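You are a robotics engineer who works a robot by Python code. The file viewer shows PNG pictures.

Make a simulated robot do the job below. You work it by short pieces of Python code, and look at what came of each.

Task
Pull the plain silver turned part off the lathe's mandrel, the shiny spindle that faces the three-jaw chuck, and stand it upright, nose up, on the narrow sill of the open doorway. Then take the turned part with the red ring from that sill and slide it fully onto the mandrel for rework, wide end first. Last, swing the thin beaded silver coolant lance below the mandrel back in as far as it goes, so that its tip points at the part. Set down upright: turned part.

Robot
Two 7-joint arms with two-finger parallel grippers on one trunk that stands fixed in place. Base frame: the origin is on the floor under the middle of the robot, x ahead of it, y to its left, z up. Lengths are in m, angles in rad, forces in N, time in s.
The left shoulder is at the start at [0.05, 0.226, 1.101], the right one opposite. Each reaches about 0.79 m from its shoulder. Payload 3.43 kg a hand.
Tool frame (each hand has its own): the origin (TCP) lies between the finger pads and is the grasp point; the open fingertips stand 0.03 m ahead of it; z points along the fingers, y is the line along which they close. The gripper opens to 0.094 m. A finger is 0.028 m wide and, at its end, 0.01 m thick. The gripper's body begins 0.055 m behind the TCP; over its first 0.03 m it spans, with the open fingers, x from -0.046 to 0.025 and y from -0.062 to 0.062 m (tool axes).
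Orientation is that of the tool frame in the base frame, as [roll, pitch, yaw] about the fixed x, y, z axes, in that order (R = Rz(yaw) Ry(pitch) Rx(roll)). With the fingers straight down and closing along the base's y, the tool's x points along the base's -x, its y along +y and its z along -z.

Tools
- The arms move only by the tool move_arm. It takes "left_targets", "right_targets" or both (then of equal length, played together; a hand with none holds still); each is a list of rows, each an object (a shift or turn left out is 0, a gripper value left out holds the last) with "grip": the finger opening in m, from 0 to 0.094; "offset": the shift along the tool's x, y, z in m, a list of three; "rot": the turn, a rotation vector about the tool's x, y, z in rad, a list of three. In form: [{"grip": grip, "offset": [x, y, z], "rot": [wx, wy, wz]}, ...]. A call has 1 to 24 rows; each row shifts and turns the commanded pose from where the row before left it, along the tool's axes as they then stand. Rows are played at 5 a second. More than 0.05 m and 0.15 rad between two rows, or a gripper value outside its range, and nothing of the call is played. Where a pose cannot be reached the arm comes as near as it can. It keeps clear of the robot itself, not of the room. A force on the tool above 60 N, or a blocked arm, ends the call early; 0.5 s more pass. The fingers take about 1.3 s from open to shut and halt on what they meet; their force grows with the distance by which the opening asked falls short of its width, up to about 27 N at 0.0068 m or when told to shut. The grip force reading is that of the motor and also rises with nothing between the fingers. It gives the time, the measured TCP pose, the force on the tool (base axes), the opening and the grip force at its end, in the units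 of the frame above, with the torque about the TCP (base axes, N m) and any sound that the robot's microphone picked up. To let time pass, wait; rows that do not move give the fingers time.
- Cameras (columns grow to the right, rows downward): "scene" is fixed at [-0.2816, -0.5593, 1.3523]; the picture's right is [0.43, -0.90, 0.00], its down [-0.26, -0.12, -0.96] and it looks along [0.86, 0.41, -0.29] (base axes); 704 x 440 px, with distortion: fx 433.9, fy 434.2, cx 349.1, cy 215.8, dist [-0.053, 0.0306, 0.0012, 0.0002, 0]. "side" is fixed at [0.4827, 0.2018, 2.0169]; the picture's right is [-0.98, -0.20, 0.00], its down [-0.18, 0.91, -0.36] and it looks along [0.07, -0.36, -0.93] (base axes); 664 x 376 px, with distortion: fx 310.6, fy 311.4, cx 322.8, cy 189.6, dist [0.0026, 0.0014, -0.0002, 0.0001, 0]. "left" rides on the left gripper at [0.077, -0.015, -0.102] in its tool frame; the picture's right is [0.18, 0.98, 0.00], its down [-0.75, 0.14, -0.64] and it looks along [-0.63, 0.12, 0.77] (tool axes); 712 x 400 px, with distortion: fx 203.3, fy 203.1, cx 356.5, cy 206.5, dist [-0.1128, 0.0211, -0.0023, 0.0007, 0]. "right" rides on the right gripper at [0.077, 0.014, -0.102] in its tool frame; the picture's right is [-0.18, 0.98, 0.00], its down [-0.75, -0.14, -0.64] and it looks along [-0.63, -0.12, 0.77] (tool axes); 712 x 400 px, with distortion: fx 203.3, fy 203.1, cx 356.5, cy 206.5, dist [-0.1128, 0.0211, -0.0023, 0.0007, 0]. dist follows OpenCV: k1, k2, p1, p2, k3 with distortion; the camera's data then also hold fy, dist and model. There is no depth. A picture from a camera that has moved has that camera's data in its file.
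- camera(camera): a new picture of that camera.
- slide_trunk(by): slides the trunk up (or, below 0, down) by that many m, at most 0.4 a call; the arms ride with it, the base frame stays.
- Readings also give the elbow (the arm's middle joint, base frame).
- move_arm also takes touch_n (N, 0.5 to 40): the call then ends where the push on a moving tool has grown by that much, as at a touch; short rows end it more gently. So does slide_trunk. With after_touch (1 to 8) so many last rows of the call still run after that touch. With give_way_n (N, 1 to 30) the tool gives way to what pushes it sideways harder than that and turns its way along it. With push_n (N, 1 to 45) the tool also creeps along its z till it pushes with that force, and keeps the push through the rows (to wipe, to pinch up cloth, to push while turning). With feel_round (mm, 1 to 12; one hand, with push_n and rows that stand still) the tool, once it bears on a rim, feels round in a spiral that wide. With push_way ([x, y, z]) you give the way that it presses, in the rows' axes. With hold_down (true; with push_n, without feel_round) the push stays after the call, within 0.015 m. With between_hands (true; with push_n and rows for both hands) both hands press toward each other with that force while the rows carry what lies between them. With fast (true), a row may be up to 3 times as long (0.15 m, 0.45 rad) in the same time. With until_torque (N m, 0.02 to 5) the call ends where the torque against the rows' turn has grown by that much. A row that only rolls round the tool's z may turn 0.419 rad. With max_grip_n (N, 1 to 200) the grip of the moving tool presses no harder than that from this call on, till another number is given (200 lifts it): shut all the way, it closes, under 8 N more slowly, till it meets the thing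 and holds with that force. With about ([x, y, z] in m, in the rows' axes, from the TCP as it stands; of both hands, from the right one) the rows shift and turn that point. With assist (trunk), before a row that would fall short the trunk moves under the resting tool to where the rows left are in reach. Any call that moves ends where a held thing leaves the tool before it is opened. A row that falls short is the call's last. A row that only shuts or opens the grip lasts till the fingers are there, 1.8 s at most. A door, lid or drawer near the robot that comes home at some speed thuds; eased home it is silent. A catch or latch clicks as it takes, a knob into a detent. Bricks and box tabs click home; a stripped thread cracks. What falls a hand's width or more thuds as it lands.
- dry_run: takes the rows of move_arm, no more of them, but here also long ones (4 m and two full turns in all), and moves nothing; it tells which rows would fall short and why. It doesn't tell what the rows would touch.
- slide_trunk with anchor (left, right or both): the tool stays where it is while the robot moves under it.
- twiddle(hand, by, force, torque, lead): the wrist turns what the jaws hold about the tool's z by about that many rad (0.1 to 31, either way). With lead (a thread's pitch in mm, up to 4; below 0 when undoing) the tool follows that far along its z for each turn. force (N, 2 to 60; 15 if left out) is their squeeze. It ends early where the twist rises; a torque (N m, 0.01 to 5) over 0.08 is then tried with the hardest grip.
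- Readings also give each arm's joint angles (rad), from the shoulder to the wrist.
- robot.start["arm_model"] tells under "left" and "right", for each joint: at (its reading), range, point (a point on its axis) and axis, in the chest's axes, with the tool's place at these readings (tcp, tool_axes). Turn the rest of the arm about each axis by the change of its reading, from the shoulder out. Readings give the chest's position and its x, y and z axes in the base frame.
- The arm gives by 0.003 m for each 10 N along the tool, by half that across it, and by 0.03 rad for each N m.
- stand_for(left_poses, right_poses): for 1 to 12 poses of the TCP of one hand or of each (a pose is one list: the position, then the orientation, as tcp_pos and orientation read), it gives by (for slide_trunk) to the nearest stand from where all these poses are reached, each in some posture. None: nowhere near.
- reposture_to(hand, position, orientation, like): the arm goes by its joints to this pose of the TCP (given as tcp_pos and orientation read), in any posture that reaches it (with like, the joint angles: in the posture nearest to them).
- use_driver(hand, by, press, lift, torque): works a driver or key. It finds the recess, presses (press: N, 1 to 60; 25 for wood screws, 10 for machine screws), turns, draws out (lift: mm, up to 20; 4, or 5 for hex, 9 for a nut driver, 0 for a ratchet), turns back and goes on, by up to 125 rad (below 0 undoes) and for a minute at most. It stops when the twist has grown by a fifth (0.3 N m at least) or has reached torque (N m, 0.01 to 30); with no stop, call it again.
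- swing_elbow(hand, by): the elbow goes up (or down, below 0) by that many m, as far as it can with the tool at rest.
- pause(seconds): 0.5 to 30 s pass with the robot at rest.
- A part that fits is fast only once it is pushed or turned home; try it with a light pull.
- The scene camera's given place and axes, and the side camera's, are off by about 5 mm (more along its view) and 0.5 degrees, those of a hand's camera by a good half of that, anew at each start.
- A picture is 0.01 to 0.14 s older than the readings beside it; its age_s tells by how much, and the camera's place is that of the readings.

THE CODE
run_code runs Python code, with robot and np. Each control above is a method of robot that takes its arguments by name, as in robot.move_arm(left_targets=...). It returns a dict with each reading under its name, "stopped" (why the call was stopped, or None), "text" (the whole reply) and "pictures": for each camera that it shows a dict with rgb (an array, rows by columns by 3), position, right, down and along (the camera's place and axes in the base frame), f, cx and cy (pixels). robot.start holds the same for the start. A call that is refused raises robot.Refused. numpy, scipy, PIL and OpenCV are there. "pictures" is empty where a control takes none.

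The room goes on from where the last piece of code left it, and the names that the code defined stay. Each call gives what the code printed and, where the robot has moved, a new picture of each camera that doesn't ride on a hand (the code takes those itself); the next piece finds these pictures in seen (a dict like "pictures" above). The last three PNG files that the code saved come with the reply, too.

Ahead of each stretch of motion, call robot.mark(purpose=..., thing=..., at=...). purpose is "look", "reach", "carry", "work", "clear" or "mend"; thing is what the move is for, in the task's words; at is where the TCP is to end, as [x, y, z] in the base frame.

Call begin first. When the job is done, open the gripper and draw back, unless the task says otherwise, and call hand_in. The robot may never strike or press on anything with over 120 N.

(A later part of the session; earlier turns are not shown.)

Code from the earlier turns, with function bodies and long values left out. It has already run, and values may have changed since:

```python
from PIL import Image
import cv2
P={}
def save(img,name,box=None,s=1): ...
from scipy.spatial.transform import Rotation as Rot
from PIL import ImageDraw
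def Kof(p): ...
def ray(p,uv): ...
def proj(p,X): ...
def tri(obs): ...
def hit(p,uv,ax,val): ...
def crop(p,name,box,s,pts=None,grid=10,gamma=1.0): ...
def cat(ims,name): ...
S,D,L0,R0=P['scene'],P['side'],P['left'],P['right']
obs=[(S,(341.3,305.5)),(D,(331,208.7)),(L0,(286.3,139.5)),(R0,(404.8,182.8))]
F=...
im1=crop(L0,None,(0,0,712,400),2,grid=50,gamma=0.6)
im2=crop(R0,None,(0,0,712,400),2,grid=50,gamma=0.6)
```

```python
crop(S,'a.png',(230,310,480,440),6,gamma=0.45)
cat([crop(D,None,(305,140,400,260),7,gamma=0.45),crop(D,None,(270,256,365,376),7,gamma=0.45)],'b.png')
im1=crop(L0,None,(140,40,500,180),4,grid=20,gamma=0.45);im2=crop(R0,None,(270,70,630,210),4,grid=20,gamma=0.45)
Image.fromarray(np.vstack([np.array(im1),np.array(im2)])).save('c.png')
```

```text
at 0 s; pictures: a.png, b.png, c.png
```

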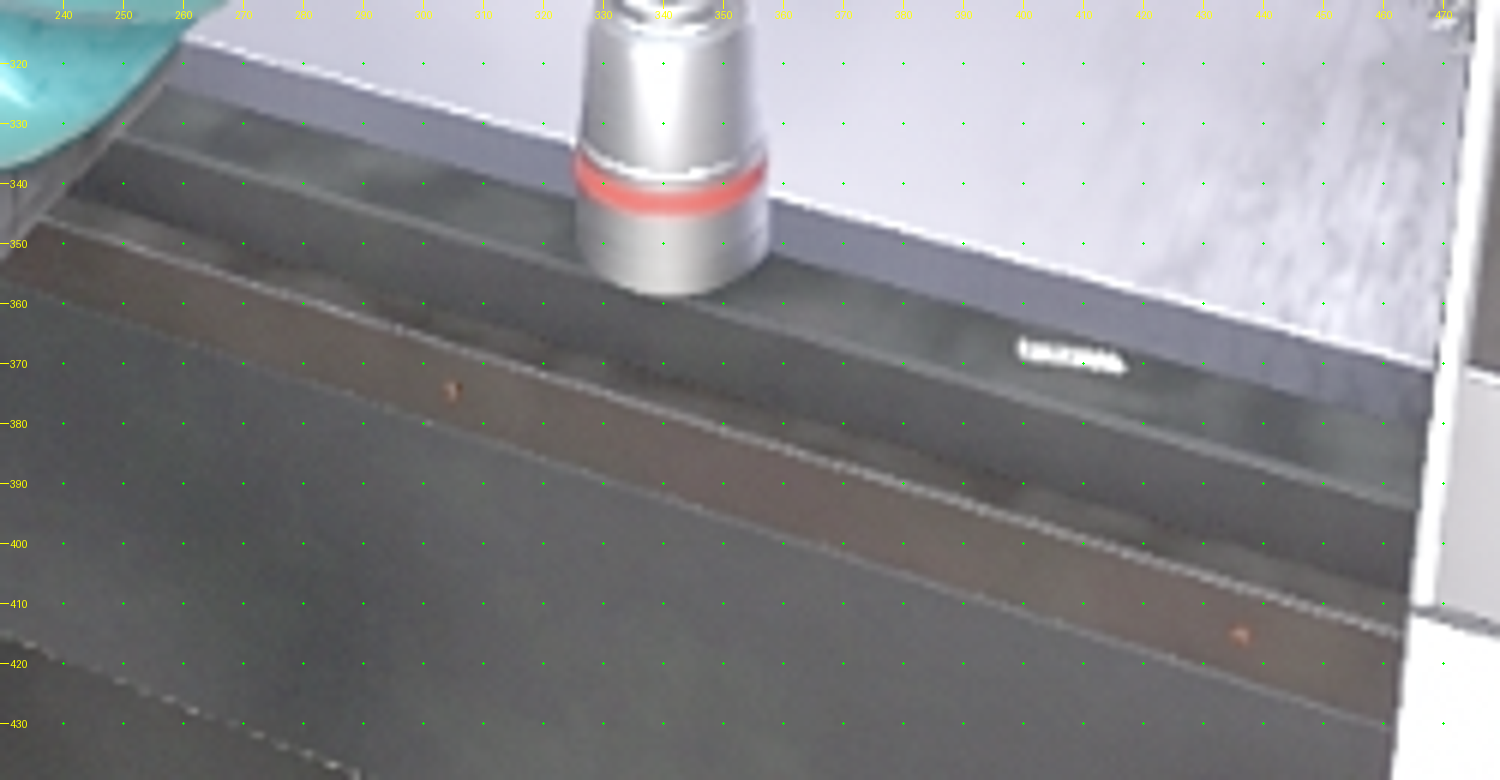

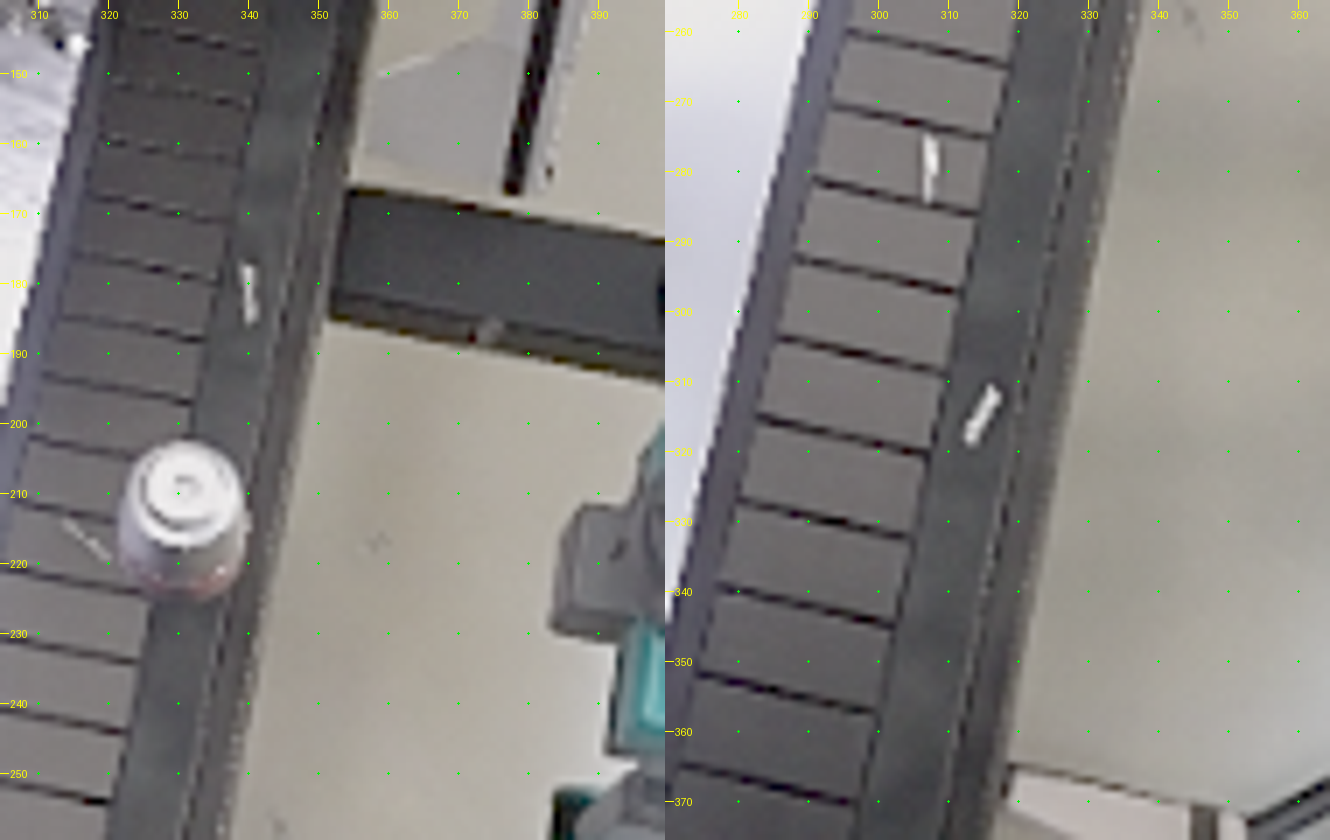

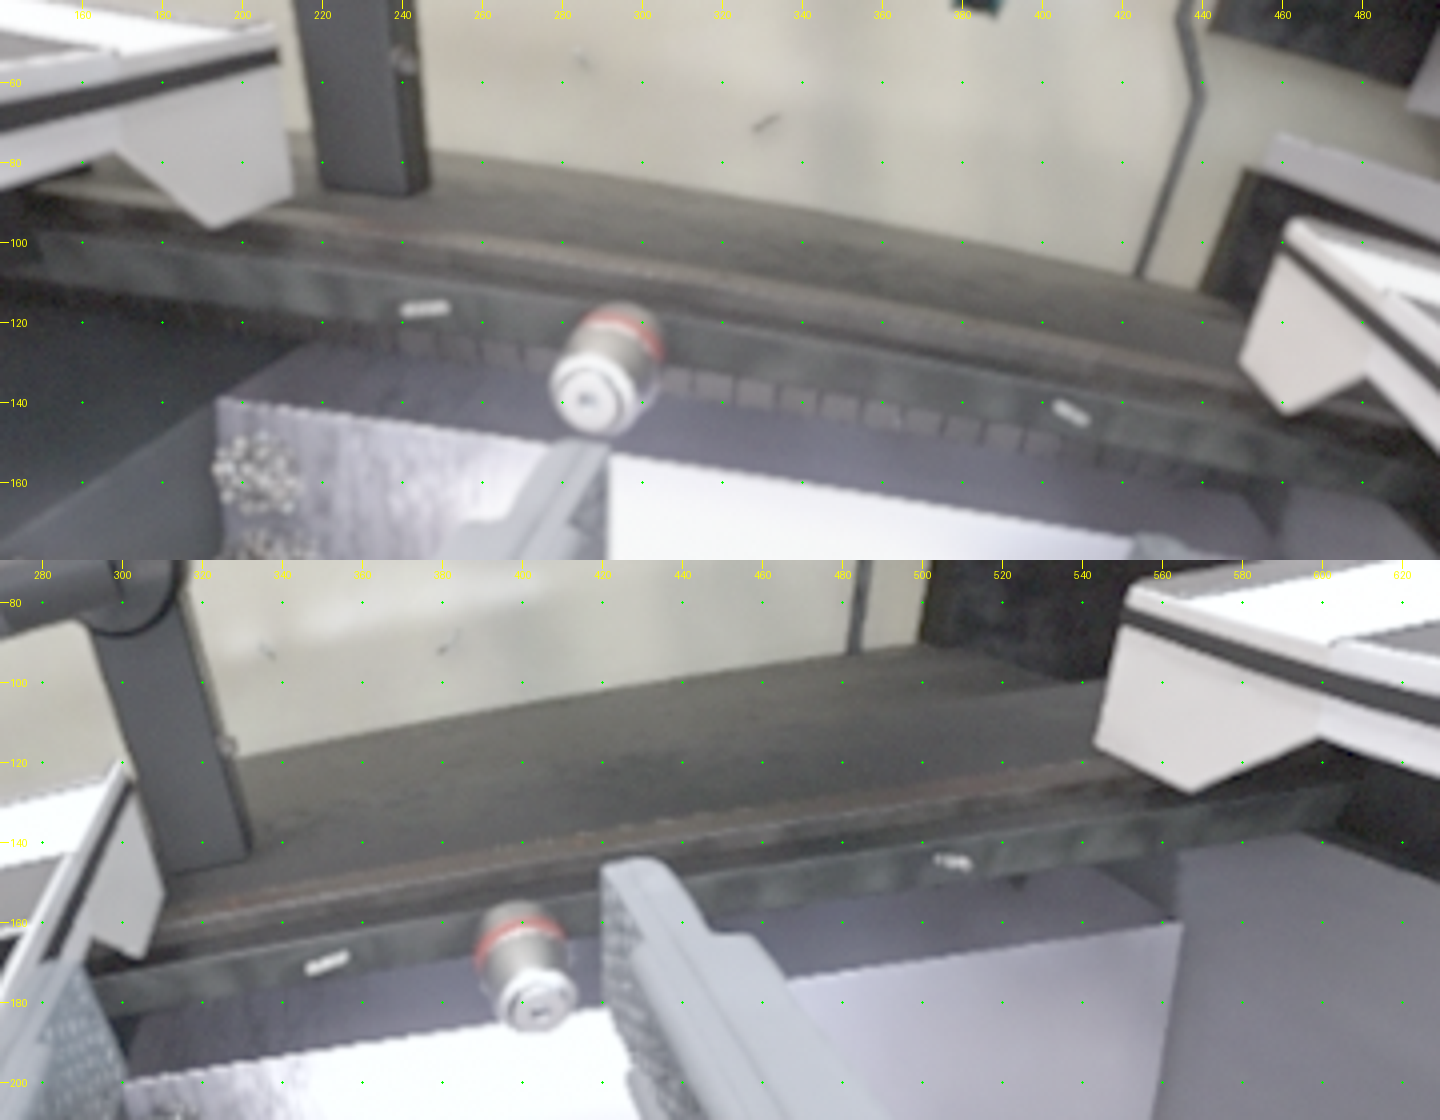

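```python
from scipy.optimize import least_squares
# camera correction: 6 params in camera axes (rot, trans)
def corr(p,c):
    B=np.stack([p['right'],p['down'],p['along']],1)
    U,_,Vt=np.linalg.svd(B);B=U@Vt
    B2=B@Rot.from_rotvec(c[:3]).as_matrix()
    q=dict(p);q['right'],q['down'],q['along']=B2[:,0],B2[:,1],B2[:,2]
    q['position']=np.array(p['position'])+B@c[3:]
    return q
IM={'S':('scene',S),'D':('side',D),'L0':('left',L0),'R0':('right',R0)}
FE={'rednose':{'S':(341.3,305.5),'D':(331,208.7),'L0':(286.3,139.5),'R0':(404.8,182.8)},
'chip1':{'S':(408,368.7),'D':(340.1,181.4),'L0':(245.7,116.6),'R0':(351.3,170.2)},
'chip2':{'D':(314.7,314.8),'L0':(407.2,142.6),'R0':(507.7,144.8)},
'lroot':{'S':(550,273.5),'D':(314,96.3),'L0':(144,182)},
'tipA':{'S':(446.5,233.5),'D':(320,134.5),'L0':(186.7,189.5)},
'tipB':{'S':(433,246.5),'D':(315.5,146),'L0':(206.7,186)},
'knob':{'D':(374.3,186.6),'L0':(240.3,54.7),'R0':(326.3,115.8)},
'Ldoor1':{'L0':(461,143.5),'R0':(567.5,128)},
'Ldoor2':{'L0':(449,129.5),'R0':(543,115.5)},
'Rdoor1':{'L0':(193,96.8),'R0':(305,169.5)},
'Rdoor2':{'L0':(213,87.5),'R0':(310.5,153)},
'floor1':{'L0':(331,70),'R0':(381.5,90.5)},
'floor2':{'L0':(285,54.5),'R0':(336.5,92),'D':(358.5,217)},
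}
cams=['scene','side','left','right']
def BA(FE,IM,extra=None,verbose=True):
    keys=list(FE)
    X0=[tri([(IM[i][1],uv) for i,uv in FE[k].items()])[0] for k in keys]
    sig={'scene':[.006]*3+[.004,.004,.007],'side':[.006]*3+[.004,.004,.007],'left':[.004]*3+[.002,.002,.004],'right':[.004]*3+[.002,.002,.004]}
    def res(x):
        C={c:x[6*i:6*i+6] for i,c in enumerate(cams)}
        X=x[24:].reshape(-1,3)
        PP={i:corr(v[1],C[v[0]]) for i,v in IM.items()}
        r=[C[c]/np.array(sig[c]) for c in cams]
        for k,Xk in zip(keys,X):
            for i,uv in FE[k].items(): r.append((proj(PP[i],Xk)[0]-uv)/0.5)
        if extra: r.append(extra(dict(zip(keys,X)),PP))
        return np.concatenate(r)
    s=least_squares(res,np.concatenate([np.zeros(24),np.ravel(X0)]),loss='soft_l1',f_scale=2,x_scale=0.005)
    C={c:s.x[6*i:6*i+6] for i,c in enumerate(cams)}
    X=dict(zip(keys,s.x[24:].reshape(-1,3)))
    PP={i:corr(v[1],C[v[0]]) for i,v in IM.items()}
    sd=np.sqrt(np.diag(np.linalg.inv(s.jac.T@s.jac)))[24:].reshape(-1,3)
    if verbose:
        for c in cams: print(c,C[c])
        for j,k in enumerate(keys): print(k,X[k],'sd',sd[j],{i:np.round(proj(PP[i],X[k])[0]-uv,1).tolist() for i,uv in FE[k].items()})
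    return C,X,PP
C,X,PP=BA(FE,IM)
zs=X['chip1'][2]-0.002
for nm,i,uvs in [('near S','S',[(250,332),(300,346),(400,375),(464,393.3)]),('far S','S',[(260,324.3),(320,339.7),(370,354),(466,380)]),
  ('far D','D',[(341,154.3),(332.3,197),(322.5,244),(318.5,265),(307.3,320.5),(297,370.3)]),('near D','D',[(351,155),(345,185),(333.5,240),(328,276),(317.5,327),(309.5,366)])]:
    print(nm,[hit(PP[i],uv,2,zs)[:2] for uv in uvs])
print('nose',tri([(PP['S'],(421.5,190)),(PP['D'],(267,143.2))]))
```

```text
scene [-0.0015  0.003  -0.0007  0.0008  0.0004 -0.0016]
side [-0.0051 -0.0001 -0.0013  0.0003  0.0009 -0.0008]
left [ 0.0038 -0.0007  0.0013  0.0005 -0.0017 -0.0012]
right [-0.0044  0.0008  0.0011  0.0001  0.002   0.0016]
rednose [ 0.5218 -0.161   0.8663] sd [0.0041 0.0023 0.0057] {'S': [0.2, 0.1], 'D': [0.4, 0.2], 'L0': [0.1, 0.2], 'R0': [0.0, 0.1]}
chip1 [ 0.5121 -0.3293  0.7536] sd [0.0043 0.0028 0.0066] {'S': [-0.1, 0.1], 'D': [0.0, -0.2], 'L0': [0.0, -0.0], 'R0': [0.0, 0.2]}
chip2 [0.5084 0.2258 0.7481] sd [0.0041 0.004  0.0073] {'D': [-0.0, -0.0], 'L0': [0.0, 0.0], 'R0': [0.0, -0.0]}
lroot [ 0.6796 -0.5887  0.9648] sd [0.0053 0.0043 0.0053] {'S': [0.0, 0.0], 'D': [0.1, 0.2], 'L0': [-0.1, 0.2]}
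tipA [ 0.6104 -0.3714  1.0458] sd [0.0044 0.0029 0.0045] {'S': [-0.2, 0.0], 'D': [-0.4, -0.3], 'L0': [-0.1, -0.2]}
tipB [ 0.6205 -0.3419  1.008 ] sd [0.0045 0.0028 0.0048] {'S': [0.1, -0.2], 'D': [-0.1, 0.0], 'L0': [0.1, -0.3]}
knob [ 0.347  -0.3928  0.6145] sd [0.0039 0.0047 0.0122] {'D': [0.1, 0.1], 'L0': [0.1, 0.0], 'R0': [-0.1, 0.1]}
Ldoor1 [0.4603 0.3996 0.7808] sd [0.0051 0.0088 0.0112] {'L0': [0.1, -0.1], 'R0': [-0.0, 0.1]}
Ldoor2 [0.4513 0.3923 0.6717] sd [0.0052 0.009  0.0132] {'L0': [-0.0, 0.0], 'R0': [0.0, -0.0]}
Rdoor1 [ 0.4618 -0.4797  0.7832] sd [0.0051 0.0058 0.0102] {'L0': [0.0, -0.0], 'R0': [-0.0, 0.0]}
Rdoor2 [ 0.4544 -0.4782  0.6706] sd [0.0053 0.0063 0.0125] {'L0': [-0.0, 0.0], 'R0': [0.0, -0.0]}
floor1 [ 0.4103 -0.133   0.0085] sd [0.0067 0.0044 0.0324] {'L0': [-0.2, 0.2], 'R0': [0.1, -0.3]}
floor2 [ 0.3657 -0.4037  0.037 ] sd [0.0055 0.0071 0.0276] {'L0': [-0.1, -0.3], 'R0': [0.1, 0.1], 'D': [-0.2, 0.0]}
near S [array([0.4853, 0.0819]), array([ 0.4876, -0.0657]), array([ 0.4867, -0.3198]), array([ 0.4859, -0.4581])]
far S [array([0.5271, 0.0815]), array([ 0.5325, -0.096 ]), array([ 0.5304, -0.2307]), array([ 0.5304, -0.4535])]
far D [array([ 0.5323, -0.4617]), array([ 0.5322, -0.2509]), array([ 0.533 , -0.0427]), array([0.5318, 0.0428]), array([0.5314, 0.2508]), array([0.5319, 0.4174])]
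near D [array([ 0.4869, -0.4673]), array([ 0.4881, -0.3169]), array([ 0.492 , -0.0679]), array([0.4864, 0.0769]), array([0.4893, 0.2649]), array([0.4911, 0.3954])]
nose (array([ 0.7688, -0.2687,  1.0991]), [0.0018, 0.0018])
at 0 s; pictures: none, as the robot has not moved
```

```python
AM=robot.start['arm_model']
def fk(q,hand='right',chest=np.array([0,0,1.1023])):
    m=AM[hand];R=np.eye(3);t=np.zeros(3);pts=[]
    for i in range(7):
        p=np.array(m['point'][i]);a=np.array(m['axis'][i]);a=a/np.linalg.norm(a)
        pts.append(R@p+t+chest)
        Ri=Rot.from_rotvec(a*(q[i]-m['at'][i])).as_matrix()
        t=R@(p-Ri@p)+t;R=R@Ri
    return R@np.array(m['tcp'])+t+chest,R@np.array(m['tool_axes']).T,np.array(pts)
def ik(p,R,q0,hand='right',w=0.01,chest=np.array([0,0,1.1023])):
    rg=np.array(AM[hand]['range'])
    def f(q):
        a,B,_=fk(q,hand,chest)
        return np.concatenate([(a-p)*5,Rot.from_matrix(R.T@B).as_rotvec(),w*(q-q0)])
    s=least_squares(f,np.clip(q0,rg[:,0]+1e-3,rg[:,1]-1e-3),bounds=(rg[:,0],rg[:,1]))
    return s.x,np.linalg.norm(s.fun[:6])
def Rm(a): # at the mandrel
    z=np.array([np.cos(a),-np.sin(a),0]);x=np.array([np.sin(a),np.cos(a),0]);return np.stack([x,np.cross(z,x),z],1)
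RX=lambda t:Rot.from_rotvec([t,0,0]).as_matrix()
RY=lambda t:Rot.from_rotvec([0,t,0]).as_matrix()
RZ=lambda t:Rot.from_rotvec([0,0,t]).as_matrix()
a=np.radians(24)
rng=np.random.default_rng(0);rg=np.array(AM['right']['range'])
for nm,p,R in [('mandrel',[0.765,-0.345,1.099],Rm(a)),('sill',[0.512,-0.03,0.79],RX(np.pi/2)@Rm(a)),('red',[0.518,-0.161,0.79],RX(np.pi/2)@Rm(a))]:
    print(nm)
    for k in range(10):
        q0=np.array(AM['right']['at']) if k==0 else rng.uniform(rg[:,0],rg[:,1])
        q,e=ik(np.array(p),R,q0,w=0.003)
        if e<0.003: print(k,np.round(q,2),'elbow',np.round(fk(q)[2][3],2))
# pendant pole
print(tri([(PP['D'],(411,181)),(PP['R0'],(302,70))]))
print(tri([(PP['D'],(412,163)),(PP['R0'],(268,78))]))
for z in [0.7,0.8,0.9,1.0,1.1]: print(z,hit(PP['D'],(465,15),2,z),proj(PP['R0'],hit(PP['D'],(465,15),2,z)),hit(PP['D'],(420,118),2,z),proj(PP['R0'],hit(PP['D'],(420,118),2,z)))
prof=[(0,0.037),(0.053,0.037),(0.054,0.035),(0.104,0.029),(0.107,0.02),(0.114,0.02)]
def rings(base,ax,prof,n=48):
    ax=np.array(ax,float);ax/=np.linalg.norm(ax);u=np.cross(ax,[1,0,0]);u/=np.linalg.norm(u);v=np.cross(ax,u)
    th=np.linspace(0,2*np.pi,n,endpoint=False)
    return np.vstack([np.array(base)+h*ax+r*(np.outer(np.cos(th),u)+np.outer(np.sin(th),v)) for h,r in prof])
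pr=rings(X['rednose']-[0,0,0.114],[0,0,1],prof); pm=rings([0.7688,-0.2687-0.114,1.0991],[0,1,0],prof)
cat([crop(PP['S'],None,(315,290,370,370),10,pr),crop(PP['L0'],None,(265,105,320,160),12,pr)],'a.png')
cat([crop(PP['S'],None,(410,160,510,230),9,pm),crop(PP['D'],None,(250,85,310,160),9,pm)],'b.png')
```

```text
mandrel
1 [ 1.25  0.47 -0.86  1.01  2.86  0.81 -0.4 ] elbow [ 0.32 -0.35  1.03]
7 [ 1.89  0.46 -2.31  1.01 -2.86  0.81  0.43] elbow [ 0.32 -0.35  1.18]
8 [ 1.68  0.56 -1.81  1.01  0.08 -0.85 -3.  ] elbow [ 0.32 -0.37  1.13]
9 [ 1.68  0.56 -1.81  1.01  0.08 -0.85 -3.  ] elbow [ 0.32 -0.37  1.13]
sill
1 [-0.05 -0.4  -0.3   1.72  2.41  0.66  0.35] elbow [ 0.06 -0.1   0.82]
2 [ 1.6   0.01 -2.46  1.72 -2.86  1.37  2.45] elbow [ 0.35 -0.21  1.1 ]
9 [ 0.26  0.11 -0.81  1.72 -0.63 -1.07 -2.16] elbow [ 0.14 -0.24  0.81]
red
0 [ 0.07  0.27 -0.44  1.89 -0.36 -0.85 -2.46] elbow [ 0.09 -0.3   0.81]
1 [ 0.9   0.76 -1.57  1.89  2.86  1.15  1.69] elbow [ 0.23 -0.42  0.96]
2 [ 0.01  0.1  -0.29  1.89  2.82  0.78  0.44] elbow [ 0.07 -0.25  0.8 ]
3 [-0.03 -0.08 -0.15  1.89 -0.26 -0.73 -2.97] elbow [ 0.06 -0.2   0.8 ]
5 [-0.02 -0.03 -0.19  1.89  2.86  0.74  0.26] elbow [ 0.06 -0.21  0.8 ]
7 [-0.05 -0.28 -0.    1.89 -0.16 -0.69  3.  ] elbow [ 0.06 -0.14  0.81]
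(array([ 0.1866, -0.4208,  0.6822]), [0.0068, 0.0068])
(array([ 0.1818, -0.5519,  0.6214]), [0.0012, 0.0012])
0.7 [-0.0075 -1.5189  0.7   ] [[-105.264    65.7711]] [ 0.1845 -0.7666  0.7   ] [[201.8223 100.5821]]
0.8 [ 0.0297 -1.3882  0.8   ] [[-116.6603   76.0405]] [ 0.2071 -0.693   0.8   ] [[206.4897 110.3058]]
0.9 [ 0.0668 -1.2575  0.9   ] [[-132.7861   89.6097]] [ 0.2297 -0.6194  0.9   ] [[212.7685 123.2777]]
1.0 [ 0.104  -1.1268  1.    ] [[-157.3312  108.5144]] [ 0.2523 -0.5458  1.    ] [[221.6979 141.4423]]
1.1 [ 0.1412 -0.9961  1.1   ] [[-199.0619  137.1341]] [ 0.2749 -0.4722  1.1   ] [[235.4038 168.5733]]
at 0 s; pictures: a.png, b.png
```

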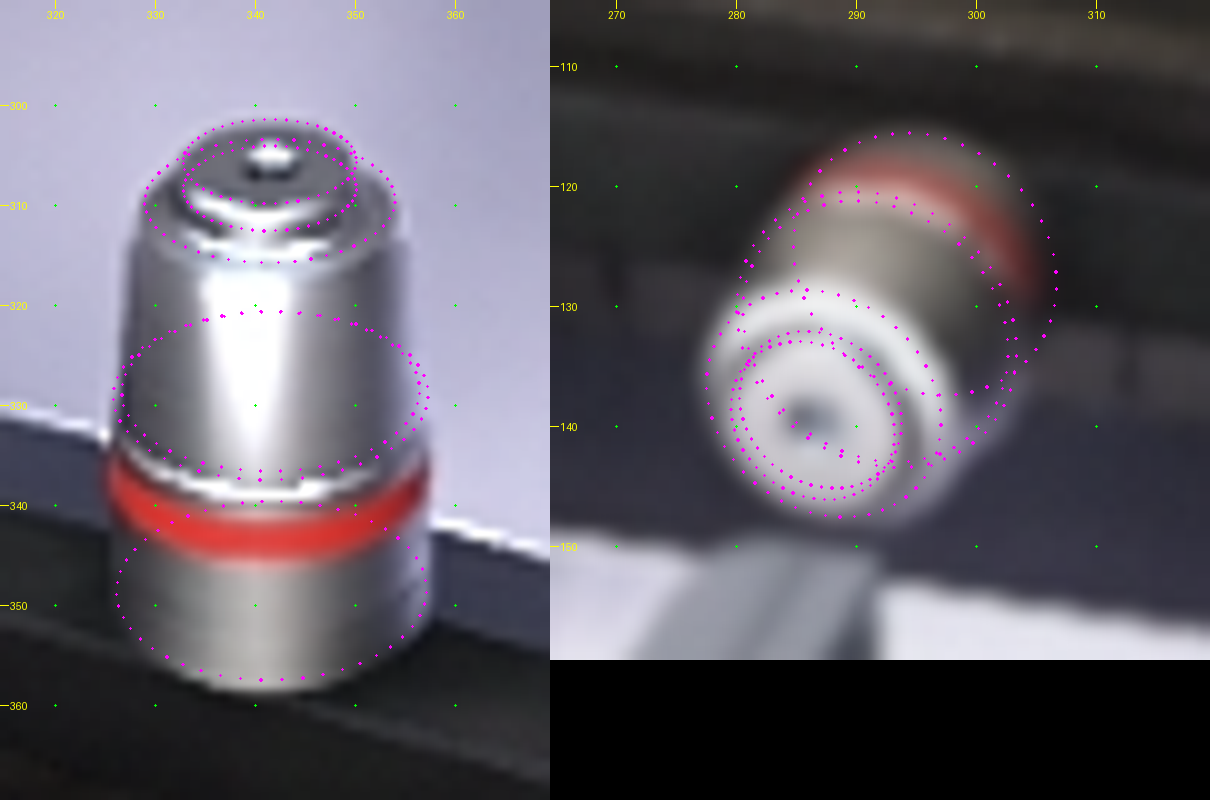

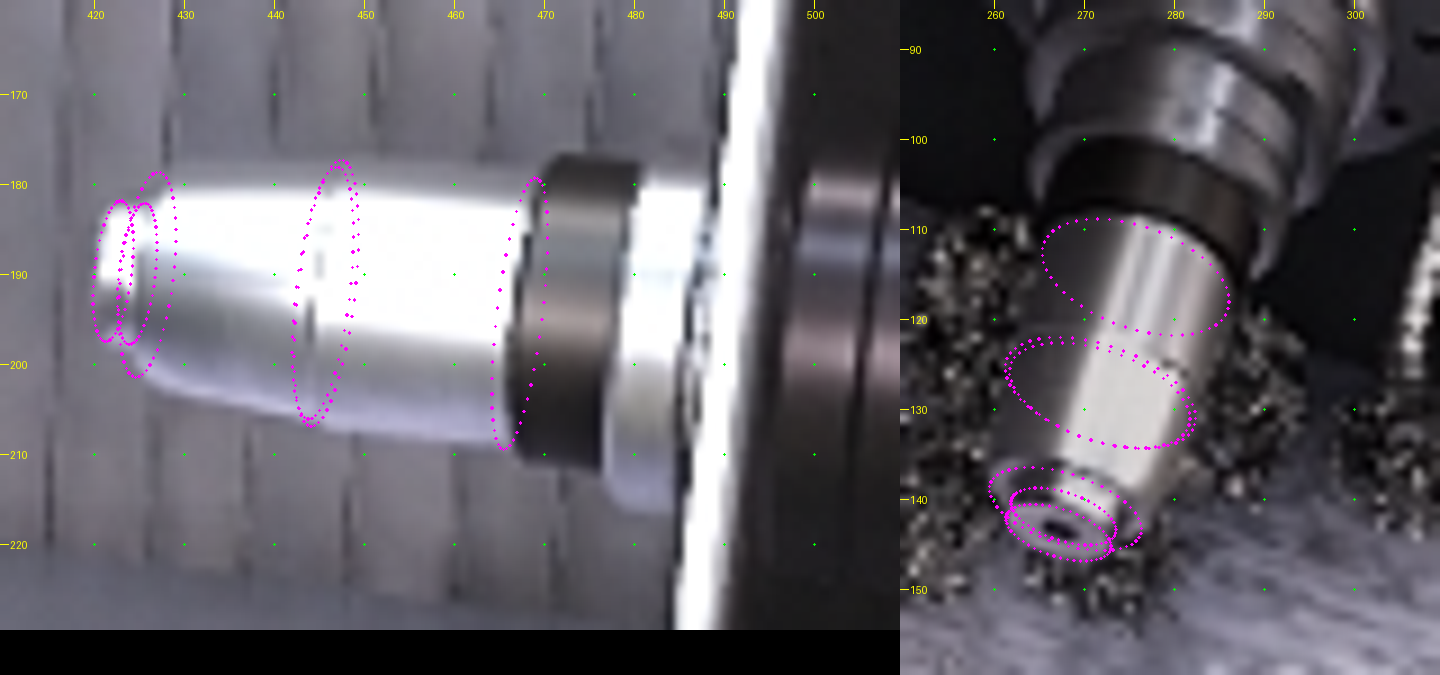

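```python
def Rm2(a,phi):
    z=np.array([np.cos(a),-np.sin(a),0]);x=-np.array([np.sin(a),np.cos(a),0]);return RY(phi)@np.stack([x,np.cross(z,x),z],1)
a=np.radians(12);phi=np.radians(25)
RM=Rm2(a,phi);RS=RX(np.pi/2)@Rm2(a,0)
G=np.array([0.767,-0.349,1.099])
qs=np.array(AM['right']['at'])
for back in [0.16,0.22]:
  pre=G-back*RM[:,2]
  for q0 in [[0.6,0.5,-0.5,1.8,0,-0.5,-0.8],[0.9,0.9,-1.0,1.8,0,-0.5,-0.5],[1.5,1.0,-1.5,1.8,0,-0.5,0]]:
    q,e=ik(pre,RM,np.array(q0),w=0.003);print(back,pre,np.round(q,2),round(e,4),'elbow',fk(q)[2][3])
    for s in np.linspace(0,1,7)[1:-1]:
        p,R,pts=fk(qs+(q-qs)*s);print('   tcp',np.round(p,2),'cam',np.round(p+R@[0.077,0.014,-0.102],2),'wrist',np.round(pts[5],2),'elbow',np.round(pts[3],2))
for p,R in [(G,RM),(G+[0,0.12,0],RM),([0.513,-0.03,0.79],RS),([0.42,-0.03,0.81],RS),([0.52,-0.161,0.79],RS)]:
    q,e=ik(np.array(p),R,np.array([0.6,0.5,-0.7,1.5,0,-0.5,0]),w=0.003);print(np.round(q,2),round(e,4),fk(q)[2][3])
```

```text
0.16 [ 0.6252 -0.3157  1.1651] [ 1.19  0.6  -0.47  1.66  0.37 -1.53 -1.12] 0.0 elbow [ 0.2949 -0.3889  1.0245]
   tcp [ 0.29 -0.26  1.33] cam [ 0.18 -0.29  1.4 ] wrist [ 0.22 -0.39  1.45] elbow [ 0.01 -0.48  1.26]
   tcp [ 0.34 -0.33  1.42] cam [ 0.22 -0.37  1.43] wrist [ 0.23 -0.48  1.39] elbow [ 0.03 -0.52  1.18]
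   tcp [ 0.4  -0.45  1.44] cam [ 0.28 -0.48  1.43] wrist [ 0.28 -0.51  1.31] elbow [ 0.08 -0.53  1.1 ]
   tcp [ 0.5  -0.52  1.37] cam [ 0.38 -0.55  1.35] wrist [ 0.35 -0.49  1.25] elbow [ 0.15 -0.51  1.04]
   tcp [ 0.6  -0.47  1.25] cam [ 0.47 -0.51  1.25] wrist [ 0.42 -0.4   1.23] elbow [ 0.22 -0.46  1.02]
0.16 [ 0.6252 -0.3157  1.1651] [ 1.43  0.82 -0.9   1.66  0.61 -1.39 -0.86] 0.0 elbow [ 0.2682 -0.4371  1.084 ]
   tcp [ 0.29 -0.26  1.33] cam [ 0.18 -0.29  1.4 ] wrist [ 0.22 -0.39  1.45] elbow [ 0.   -0.48  1.27]
   tcp [ 0.34 -0.33  1.41] cam [ 0.23 -0.37  1.44] wrist [ 0.23 -0.48  1.39] elbow [ 0.01 -0.51  1.19]
   tcp [ 0.41 -0.44  1.43] cam [ 0.29 -0.49  1.43] wrist [ 0.28 -0.51  1.31] elbow [ 0.06 -0.53  1.12]
   tcp [ 0.51 -0.49  1.36] cam [ 0.4  -0.55  1.35] wrist [ 0.35 -0.49  1.26] elbow [ 0.12 -0.52  1.08]
   tcp [ 0.61 -0.44  1.25] cam [ 0.49 -0.49  1.26] wrist [ 0.42 -0.4   1.24] elbow [ 0.2  -0.49  1.07]
0.16 [ 0.6252 -0.3157  1.1651] [ 1.84  0.93 -1.47  1.66  0.8  -1.21 -0.63] 0.0 elbow [ 0.2409 -0.4567  1.1559]
   tcp [ 0.28 -0.27  1.32] cam [ 0.18 -0.3   1.4 ] wrist [ 0.21 -0.4   1.45] elbow [-0.01 -0.47  1.27]
   tcp [ 0.34 -0.34  1.39] cam [ 0.23 -0.39  1.43] wrist [ 0.23 -0.5   1.38] elbow [-0.   -0.51  1.19]
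   tcp [ 0.42 -0.43  1.4 ] cam [ 0.31 -0.5   1.41] wrist [ 0.28 -0.52  1.3 ] elbow [ 0.04 -0.53  1.13]
   tcp [ 0.53 -0.46  1.34] cam [ 0.42 -0.54  1.33] wrist [ 0.36 -0.48  1.25] elbow [ 0.11 -0.52  1.1 ]
   tcp [ 0.62 -0.4   1.24] cam [ 0.51 -0.47  1.24] wrist [ 0.43 -0.39  1.24] elbow [ 0.18 -0.5   1.11]
0.22 [ 0.572  -0.3033  1.1899] [ 1.22  0.64 -0.45  1.85  0.43 -1.72 -1.07] 0.0 elbow [ 0.2899 -0.3998  1.0329]
   tcp [ 0.29 -0.25  1.33] cam [ 0.18 -0.28  1.39] wrist [ 0.22 -0.38  1.45] elbow [ 0.01 -0.48  1.26]
   tcp [ 0.34 -0.31  1.42] cam [ 0.22 -0.35  1.43] wrist [ 0.23 -0.46  1.39] elbow [ 0.03 -0.52  1.18]
   tcp [ 0.39 -0.42  1.45] cam [ 0.27 -0.46  1.43] wrist [ 0.27 -0.49  1.32] elbow [ 0.07 -0.53  1.11]
   tcp [ 0.48 -0.49  1.39] cam [ 0.35 -0.52  1.37] wrist [ 0.33 -0.46  1.27] elbow [ 0.14 -0.51  1.05]
   tcp [ 0.56 -0.44  1.28] cam [ 0.44 -0.48  1.28] wrist [ 0.38 -0.38  1.25] elbow [ 0.22 -0.47  1.03]
0.22 [ 0.572  -0.3033  1.1899] [ 1.47  0.88 -0.86  1.85  0.67 -1.55 -0.8 ] 0.0 elbow [ 0.2556 -0.4501  1.0945]
   tcp [ 0.28 -0.25  1.33] cam [ 0.18 -0.28  1.4 ] wrist [ 0.21 -0.38  1.45] elbow [ 0.   -0.47  1.27]
   tcp [ 0.33 -0.3   1.41] cam [ 0.22 -0.35  1.44] wrist [ 0.22 -0.46  1.39] elbow [ 0.01 -0.51  1.2 ]
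   tcp [ 0.39 -0.41  1.44] cam [ 0.28 -0.46  1.44] wrist [ 0.27 -0.49  1.33] elbow [ 0.05 -0.53  1.13]
   tcp [ 0.49 -0.46  1.38] cam [ 0.37 -0.52  1.37] wrist [ 0.33 -0.46  1.28] elbow [ 0.11 -0.52  1.09]
   tcp [ 0.57 -0.41  1.28] cam [ 0.45 -0.47  1.28] wrist [ 0.38 -0.38  1.26] elbow [ 0.19 -0.5   1.07]
0.22 [ 0.572  -0.3033  1.1899] [ 1.9   1.   -1.43  1.85  0.86 -1.36 -0.6 ] 0.0 elbow [ 0.221  -0.47    1.1634]
   tcp [ 0.28 -0.26  1.32] cam [ 0.17 -0.29  1.4 ] wrist [ 0.21 -0.39  1.45] elbow [-0.01 -0.47  1.27]
   tcp [ 0.32 -0.32  1.39] cam [ 0.21 -0.37  1.44] wrist [ 0.22 -0.47  1.38] elbow [-0.01 -0.51  1.2 ]
   tcp [ 0.39 -0.41  1.42] cam [ 0.29 -0.48  1.43] wrist [ 0.26 -0.5   1.31] elbow [ 0.03 -0.53  1.14]
   tcp [ 0.49 -0.44  1.36] cam [ 0.39 -0.52  1.35] wrist [ 0.33 -0.46  1.27] elbow [ 0.1  -0.53  1.11]
   tcp [ 0.57 -0.38  1.27] cam [ 0.47 -0.45  1.27] wrist [ 0.38 -0.37  1.26] elbow [ 0.17 -0.51  1.12]
[ 1.41  0.47 -0.79  0.86  0.46 -0.93 -1.16] 0.0 [ 0.3264 -0.3495  1.0715]
[ 1.42  0.28 -0.84  0.91  0.28 -1.07 -0.95] 0.0 [ 0.3449 -0.2938  1.0694]
[ 0.11 -0.   -0.67  1.65 -1.01 -0.77  1.1 ] 0.0 [ 0.0975 -0.2126  0.8018]
[-0.09  0.1  -0.82  1.95 -1.1  -0.93  1.09] 0.0 [ 0.0367 -0.2427  0.7986]
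[-0.09 -0.11 -0.12  1.82 -0.36 -0.39  0.24] 0.0 [ 0.0424 -0.1904  0.8   ]
at 0 s; pictures: none, as the robot has not moved
```

```python
print([hit(PP['S'],uv,1,-0.478) for uv in [(466,410),(481,290),(494,170),(509,0)]])
def pose(r,h='right'): return np.array(r[h+'_tcp_pos']),Rot.from_euler('xyz',r[h+'_orientation']).as_matrix()
def rows_from(p0,R0_,poses,grips=None):
    rows=[];p,R=np.array(p0),R0_
    for i,(p1,R1) in enumerate(poses):
        row={'offset':(R.T@(np.array(p1)-p)).tolist(),'rot':Rot.from_matrix(R.T@R1).as_rotvec().tolist()}
        if grips is not None and grips[i] is not None: row['grip']=grips[i]
        rows.append(row);p,R=np.array(p1),R1
    return rows
def lin(p0,Ra,p1,Rb,n):
    w=Rot.from_matrix(Ra.T@Rb).as_rotvec()
    return [(np.array(p0)+(np.array(p1)-p0)*s,Ra@Rot.from_rotvec(w*s).as_matrix()) for s in np.arange(1,n+1)/n]
p0,Rs0=pose(robot.start)
pre=G-0.16*RM[:,2]
r=robot.dry_run(right_targets=rows_from(p0,Rs0,lin(p0,Rs0,pre,RM,16)+lin(pre,RM,G,RM,4)));print(r['text'])
# hand sample points (tool frame) with radii
HP=[([0,s*0.052,0.025],0.012) for s in (-1,1)]+[([x,s*0.055,z],0.012) for s in (-1,1) for x in (-0.04,0.02) for z in(-0.06,-0.11)]+[([0.085,0.014,-0.115],0.035)]
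def clear_door(q):
    p,R,pts=fk(q)
    L=[(p+R@np.array(c),r) for c,r in HP]+[(pts[3]+(pts[5]-pts[3])*s,0.06) for s in np.linspace(0,1,6)]
    return min(np.hypot(max(0.385-c[0],0),max(c[1]+0.475,0))-r for c,r in L)
out=[]
for tp in [(0.40,-0.26,1.25),(0.45,-0.26,1.24),(0.45,-0.2,1.24),(0.5,-0.27,1.22),(0.5,-0.2,1.22),(0.42,-0.27,1.3),(0.36,-0.26,1.27)]:
  for fr in (1.0,0.7):
    Rt=lin(p0,Rs0,p0,RM,10)[int(fr*10)-1][1]
    for q0 in [[1.3,0.9,-0.7,2.0,0.5,-1.6,-0.8],[2.0,1.2,-1.5,2.0,0.8,-1.4,-0.6],[2.7,1.0,-2.0,2.0,1.2,-1.4,-0.4]]:
        q,e=ik(np.array(tp),Rt,np.array(q0),w=0.003)
        Q=[qs+(q-qs)*s for s in np.linspace(0,1,21)];T=np.array([fk(x)[0] for x in Q])
        d=(T[-1]-T[0]);d/=np.linalg.norm(d)
        print(tp,fr,np.round(q,2),round(e,3),'clr',round(min(map(clear_door,Q)),3),'len',round(np.linalg.norm(np.diff(T,axis=0),axis=1).sum(),2),'dev',round(np.linalg.norm(np.cross(T-T[0],d),axis=1).max(),2))
```

```text
[array([ 0.3854, -0.478 ,  0.7962]), array([ 0.4205, -0.478 ,  1.0187]), array([ 0.4372, -0.478 ,  1.2237]), array([ 0.4328, -0.478 ,  1.4746])]
right hand would fall short: row 9, 10, 11, 12, 13, 14, 15, 16, 17 (row 9: joint 7 at its end (1 is at the shoulder); short by 0.025 m and 0.105 rad; another posture of the arm reaches the last pose; with assist the robot looks for a place from which the rows are in reach)
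(0.4, -0.26, 1.25) 1.0 [ 1.83  0.95 -0.85  2.26  1.07 -2.01 -0.52] 0.0 clr 0.033 len 0.65 dev 0.24
(0.4, -0.26, 1.25) 1.0 [ 2.25  1.07 -1.33  2.26  1.22 -1.78 -0.41] 0.0 clr 0.041 len 0.6 dev 0.23
(0.4, -0.26, 1.25) 1.0 [ 2.8   1.05 -1.94  2.26  1.34 -1.51 -0.34] 0.0 clr 0.038 len 0.56 dev 0.21
(0.4, -0.26, 1.25) 0.7 [ 2.34  0.89 -1.43  2.    1.46 -2.01 -0.02] 0.0 clr -0.014 len 0.76 dev 0.27
(0.4, -0.26, 1.25) 0.7 [ 2.34  0.89 -1.43  2.    1.46 -2.01 -0.02] 0.0 clr -0.014 len 0.76 dev 0.27
(0.4, -0.26, 1.25) 0.7 [ 2.77  0.85 -1.95  2.    1.64 -1.72 -0.01] 0.0 clr -0.023 len 0.72 dev 0.25
(0.45, -0.26, 1.24) 1.0 [ 1.6   0.83 -0.7   2.16  0.82 -2.01 -0.69] 0.0 clr -0.003 len 0.69 dev 0.25
(0.45, -0.26, 1.24) 1.0 [ 2.16  1.03 -1.38  2.16  1.09 -1.68 -0.45] 0.0 clr 0.007 len 0.61 dev 0.22
(0.45, -0.26, 1.24) 1.0 [ 2.69  1.   -2.    2.16  1.23 -1.41 -0.34] 0.0 clr 0.01 len 0.56 dev 0.2
(0.45, -0.26, 1.24) 0.7 [ 2.13  0.83 -1.31  1.89  1.27 -2.01 -0.11] 0.0 clr -0.035 len 0.78 dev 0.28
(0.45, -0.26, 1.24) 0.7 [ 2.19  0.84 -1.38  1.89  1.3  -1.97 -0.09] 0.0 clr -0.035 len 0.78 dev 0.28
(0.45, -0.26, 1.24) 0.7 [ 2.66  0.8  -1.98  1.89  1.55 -1.64 -0.04] 0.0 clr -0.035 len 0.72 dev 0.25
(0.45, -0.2, 1.24) 1.0 [ 1.81  0.72 -0.98  2.14  0.88 -2.01 -0.47] 0.0 clr -0.0 len 0.69 dev 0.25
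(0.45, -0.2, 1.24) 1.0 [ 2.17  0.83 -1.4   2.14  1.09 -1.77 -0.3 ] 0.0 clr 0.004 len 0.64 dev 0.23
(0.45, -0.2, 1.24) 1.0 [ 2.66  0.79 -1.95  2.14  1.27 -1.45 -0.17] 0.0 clr 0.014 len 0.6 dev 0.21
(0.45, -0.2, 1.24) 0.7 [ 2.19  0.66 -1.38  1.85  1.33 -2.01  0.04] 0.0 clr -0.035 len 0.82 dev 0.3
(0.45, -0.2, 1.24) 0.7 [ 2.19  0.66 -1.39  1.85  1.33 -2.    0.04] 0.0 clr -0.035 len 0.82 dev 0.3
(0.45, -0.2, 1.24) 0.7 [ 2.63  0.63 -1.94  1.85  1.6  -1.64  0.08] 0.0 clr -0.035 len 0.77 dev 0.26
(0.5, -0.27, 1.22) 1.0 [ 1.46  0.79 -0.67  2.06  0.68 -1.88 -0.79] 0.0 clr -0.015 len 0.7 dev 0.25
(0.5, -0.27, 1.22) 1.0 [ 2.07  1.01 -1.44  2.06  0.98 -1.55 -0.49] 0.0 clr -0.021 len 0.62 dev 0.22
(0.5, -0.27, 1.22) 1.0 [ 2.58  0.96 -2.05  2.06  1.13 -1.3  -0.34] 0.0 clr -0.023 len 0.57 dev 0.19
(0.5, -0.27, 1.22) 0.7 [ 1.88  0.77 -1.13  1.78  1.03 -2.01 -0.24] 0.0 clr -0.035 len 0.83 dev 0.3
(0.5, -0.27, 1.22) 0.7 [ 2.1   0.82 -1.41  1.78  1.19 -1.86 -0.17] 0.0 clr -0.035 len 0.79 dev 0.28
(0.5, -0.27, 1.22) 0.7 [ 2.54  0.77 -2.    1.78  1.46 -1.54 -0.09] 0.0 clr -0.035 len 0.73 dev 0.25
(0.5, -0.2, 1.22) 1.0 [ 1.53  0.59 -0.78  2.03  0.58 -2.   -0.7 ] 0.0 clr -0.025 len 0.74 dev 0.27
(0.5, -0.2, 1.22) 1.0 [ 2.07  0.8  -1.45  2.03  0.96 -1.66 -0.34] 0.0 clr -0.026 len 0.65 dev 0.24
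(0.5, -0.2, 1.22) 1.0 [ 2.54  0.75 -1.99  2.03  1.16 -1.36 -0.17] 0.0 clr -0.011 len 0.61 dev 0.2
(0.5, -0.2, 1.22) 0.7 [ 1.98  0.6  -1.27  1.74  1.11 -2.01 -0.07] 0.0 clr -0.035 len 0.86 dev 0.31
(0.5, -0.2, 1.22) 0.7 [ 2.09  0.62 -1.41  1.74  1.2  -1.92 -0.03] 0.0 clr -0.035 len 0.84 dev 0.3
(0.5, -0.2, 1.22) 0.7 [ 2.51  0.58 -1.96  1.74  1.51 -1.57  0.05] 0.0 clr -0.035 len 0.78 dev 0.26
(0.42, -0.27, 1.3) 1.0 [ 1.91  0.88 -0.84  2.06  1.04 -2.01 -0.67] 0.0 clr -0.012 len 0.71 dev 0.26
(0.42, -0.27, 1.3) 1.0 [ 2.29  1.   -1.31  2.06  1.23 -1.77 -0.56] 0.0 clr 0.008 len 0.66 dev 0.24
(0.42, -0.27, 1.3) 1.0 [ 2.8   0.99 -1.92  2.06  1.39 -1.5  -0.48] 0.0 clr 0.013 len 0.6 dev 0.22
(0.42, -0.27, 1.3) 0.7 [ 2.4   0.82 -1.44  1.78  1.42 -2.01 -0.18] 0.0 clr -0.031 len 0.81 dev 0.29
(0.42, -0.27, 1.3) 0.7 [ 2.4   0.82 -1.44  1.78  1.42 -2.01 -0.18] 0.0 clr -0.031 len 0.81 dev 0.29
(0.42, -0.27, 1.3) 0.7 [ 2.76  0.79 -1.92  1.78  1.64 -1.74 -0.17] 0.0 clr -0.035 len 0.77 dev 0.26
(0.36, -0.26, 1.27) 1.0 [ 2.09  1.01 -0.97  2.29  1.28 -2.01 -0.45] 0.0 clr 0.053 len 0.65 dev 0.24
(0.36, -0.26, 1.27) 1.0 [ 2.35  1.08 -1.27  2.29  1.35 -1.86 -0.41] 0.0 clr 0.061 len 0.62 dev 0.24
(0.36, -0.26, 1.27) 1.0 [ 2.89  1.07 -1.88  2.29  1.47 -1.6  -0.36] 0.0 clr 0.062 len 0.59 dev 0.22
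(0.36, -0.26, 1.27) 0.7 [ 2.55  0.9  -1.53  2.03  1.61 -2.01  0.01] 0.0 clr 0.006 len 0.76 dev 0.27
(0.36, -0.26, 1.27) 0.7 [ 2.55  0.9  -1.53  2.03  1.61 -2.01  0.01] 0.0 clr 0.006 len 0.76 dev 0.27
(0.36, -0.26, 1.27) 0.7 [ 2.88  0.87 -1.92  2.03  1.73 -1.79 -0.01] 0.0 clr 0.0 len 0.73 dev 0.26
at 0 s; pictures: scene, side
```

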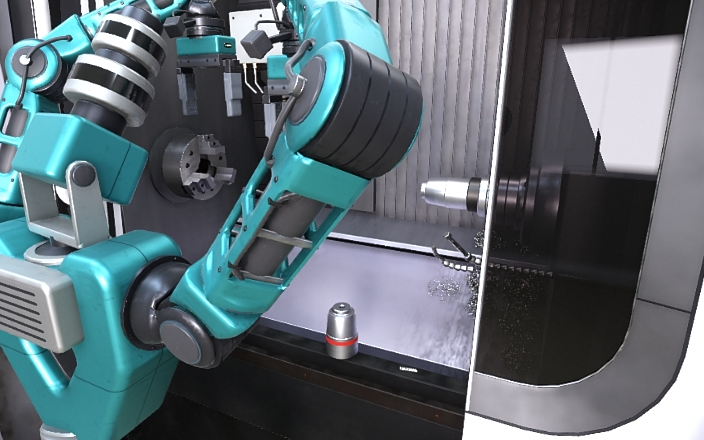

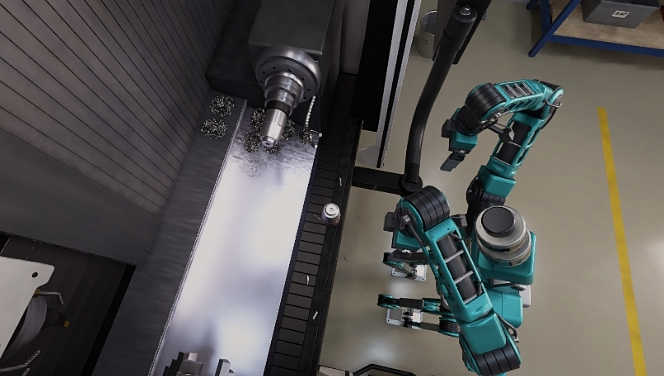

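```python
from scipy.interpolate import CubicSpline
from scipy.spatial.transform import RotationSpline
pre=G-0.17*RM[:,2]
qe,_=ik(pre,RM,np.array([1.6,0.85,-1.15,1.7,0.7,-1.3,-0.75]),w=0.003)
N=12
Q0=np.array([qs+(qe-qs)*s for s in np.linspace(0,1,N+1)[1:-1]])
dl=(pre-p0)
def f(x):
    Q=np.vstack([qs,x.reshape(-1,7),qe]);T=np.array([fk(q)[0] for q in Q])
    return np.concatenate([np.diff(Q,axis=0).ravel(),12*np.diff(T,axis=0).ravel()])
s=least_squares(f,Q0.ravel());Q=np.vstack([qs,s.x.reshape(-1,7),qe])
for q in Q:
    p,R,pts=fk(q);print(np.round(q,2),np.round(p,2),'z',np.round(R[:,2],2),'elb',np.round(pts[3],2),round(clear_door(q),3))
def resample(fun,dmax=0.04,rmax=0.135,nmin=1):
    ts=np.linspace(0,1,201);PS=[fun(t) for t in ts]
    c=np.concatenate([[0],np.cumsum([max(np.linalg.norm(b[0]-a_[0])/dmax,np.linalg.norm(Rot.from_matrix(a_[1].T@b[1]).as_rotvec())/rmax) for a_,b in zip(PS,PS[1:])])])
    n=max(nmin,int(np.ceil(c[-1])))
    return [fun(t) for t in np.interp(np.linspace(0,c[-1],n+1)[1:],c,ts)]
cs=CubicSpline(np.linspace(0,1,N+1),Q)
def orth(R): return Rot.from_matrix(R).as_matrix()
path1=resample(lambda t:(fk(cs(t))[0],orth(fk(cs(t))[1])),0.04,0.145);path1[-1]=(pre,RM)
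print(len(path1))
print(robot.dry_run(right_targets=rows_from(p0,Rs0,path1[:24]))['text'])
```

```text
[ 0.17  2.41  0.7   1.73 -0.45  2.01 -2.45] [ 0.23 -0.26  1.29] z [ 0.  0. -1.] elb [ 0.03 -0.42  1.34] 0.185
[ 0.26  2.29  0.5   1.75 -0.37  1.74 -2.3 ] [ 0.26 -0.26  1.28] z [ 0.13  0.34 -0.93] elb [ 0.01 -0.45  1.31] 0.145
[ 0.35  2.18  0.31  1.8  -0.28  1.48 -2.16] [ 0.3  -0.27  1.27] z [ 0.24  0.61 -0.76] elb [ 0.01 -0.47  1.28] 0.101
[ 0.43  2.06  0.11  1.86 -0.19  1.22 -2.02] [ 0.33 -0.27  1.26] z [ 0.33  0.79 -0.52] elb [ 0.01 -0.49  1.24] 0.069
[ 0.51  1.94 -0.08  1.92 -0.1   0.96 -1.88] [ 0.37 -0.28  1.25] z [ 0.43  0.86 -0.26] elb [ 0.01 -0.51  1.21] 0.047
[ 0.61  1.83 -0.25  1.99  0.    0.7  -1.74] [ 0.4  -0.28  1.24] z [ 0.54  0.84 -0.03] elb [ 0.02 -0.52  1.17] 0.034
[ 0.71  1.71 -0.42  2.05  0.11  0.43 -1.59] [ 0.43 -0.29  1.23] z [0.65 0.75 0.14] elb [ 0.04 -0.53  1.14] 0.029
[ 0.83  1.59 -0.56  2.09  0.22  0.15 -1.45] [ 0.47 -0.29  1.22] z [0.76 0.61 0.23] elb [ 0.06 -0.53  1.11] 0.034
[ 0.97  1.48 -0.69  2.1   0.33 -0.14 -1.31] [ 0.5  -0.29  1.21] z [0.86 0.45 0.23] elb [ 0.09 -0.53  1.09] 0.038
[ 1.12  1.36 -0.81  2.08  0.44 -0.44 -1.17] [ 0.53 -0.3   1.2 ] z [0.95 0.29 0.15] elb [ 0.13 -0.52  1.08] 0.035
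[ 1.28  1.22 -0.92  2.02  0.54 -0.74 -1.02] [ 0.56 -0.3   1.19] z [0.99 0.13 0.  ] elb [ 0.17 -0.51  1.08] 0.038
[ 1.45  1.08 -1.02  1.9   0.63 -1.05 -0.88] [ 0.59 -0.31  1.18] z [ 0.98 -0.03 -0.2 ] elb [ 0.21 -0.48  1.09] 0.049
[ 1.61  0.9  -1.14  1.69  0.71 -1.34 -0.74] [ 0.62 -0.31  1.17] z [ 0.89 -0.21 -0.41] elb [ 0.25 -0.45  1.12] 0.048
33
every row is in reach
at 0 s; pictures: scene, side
```

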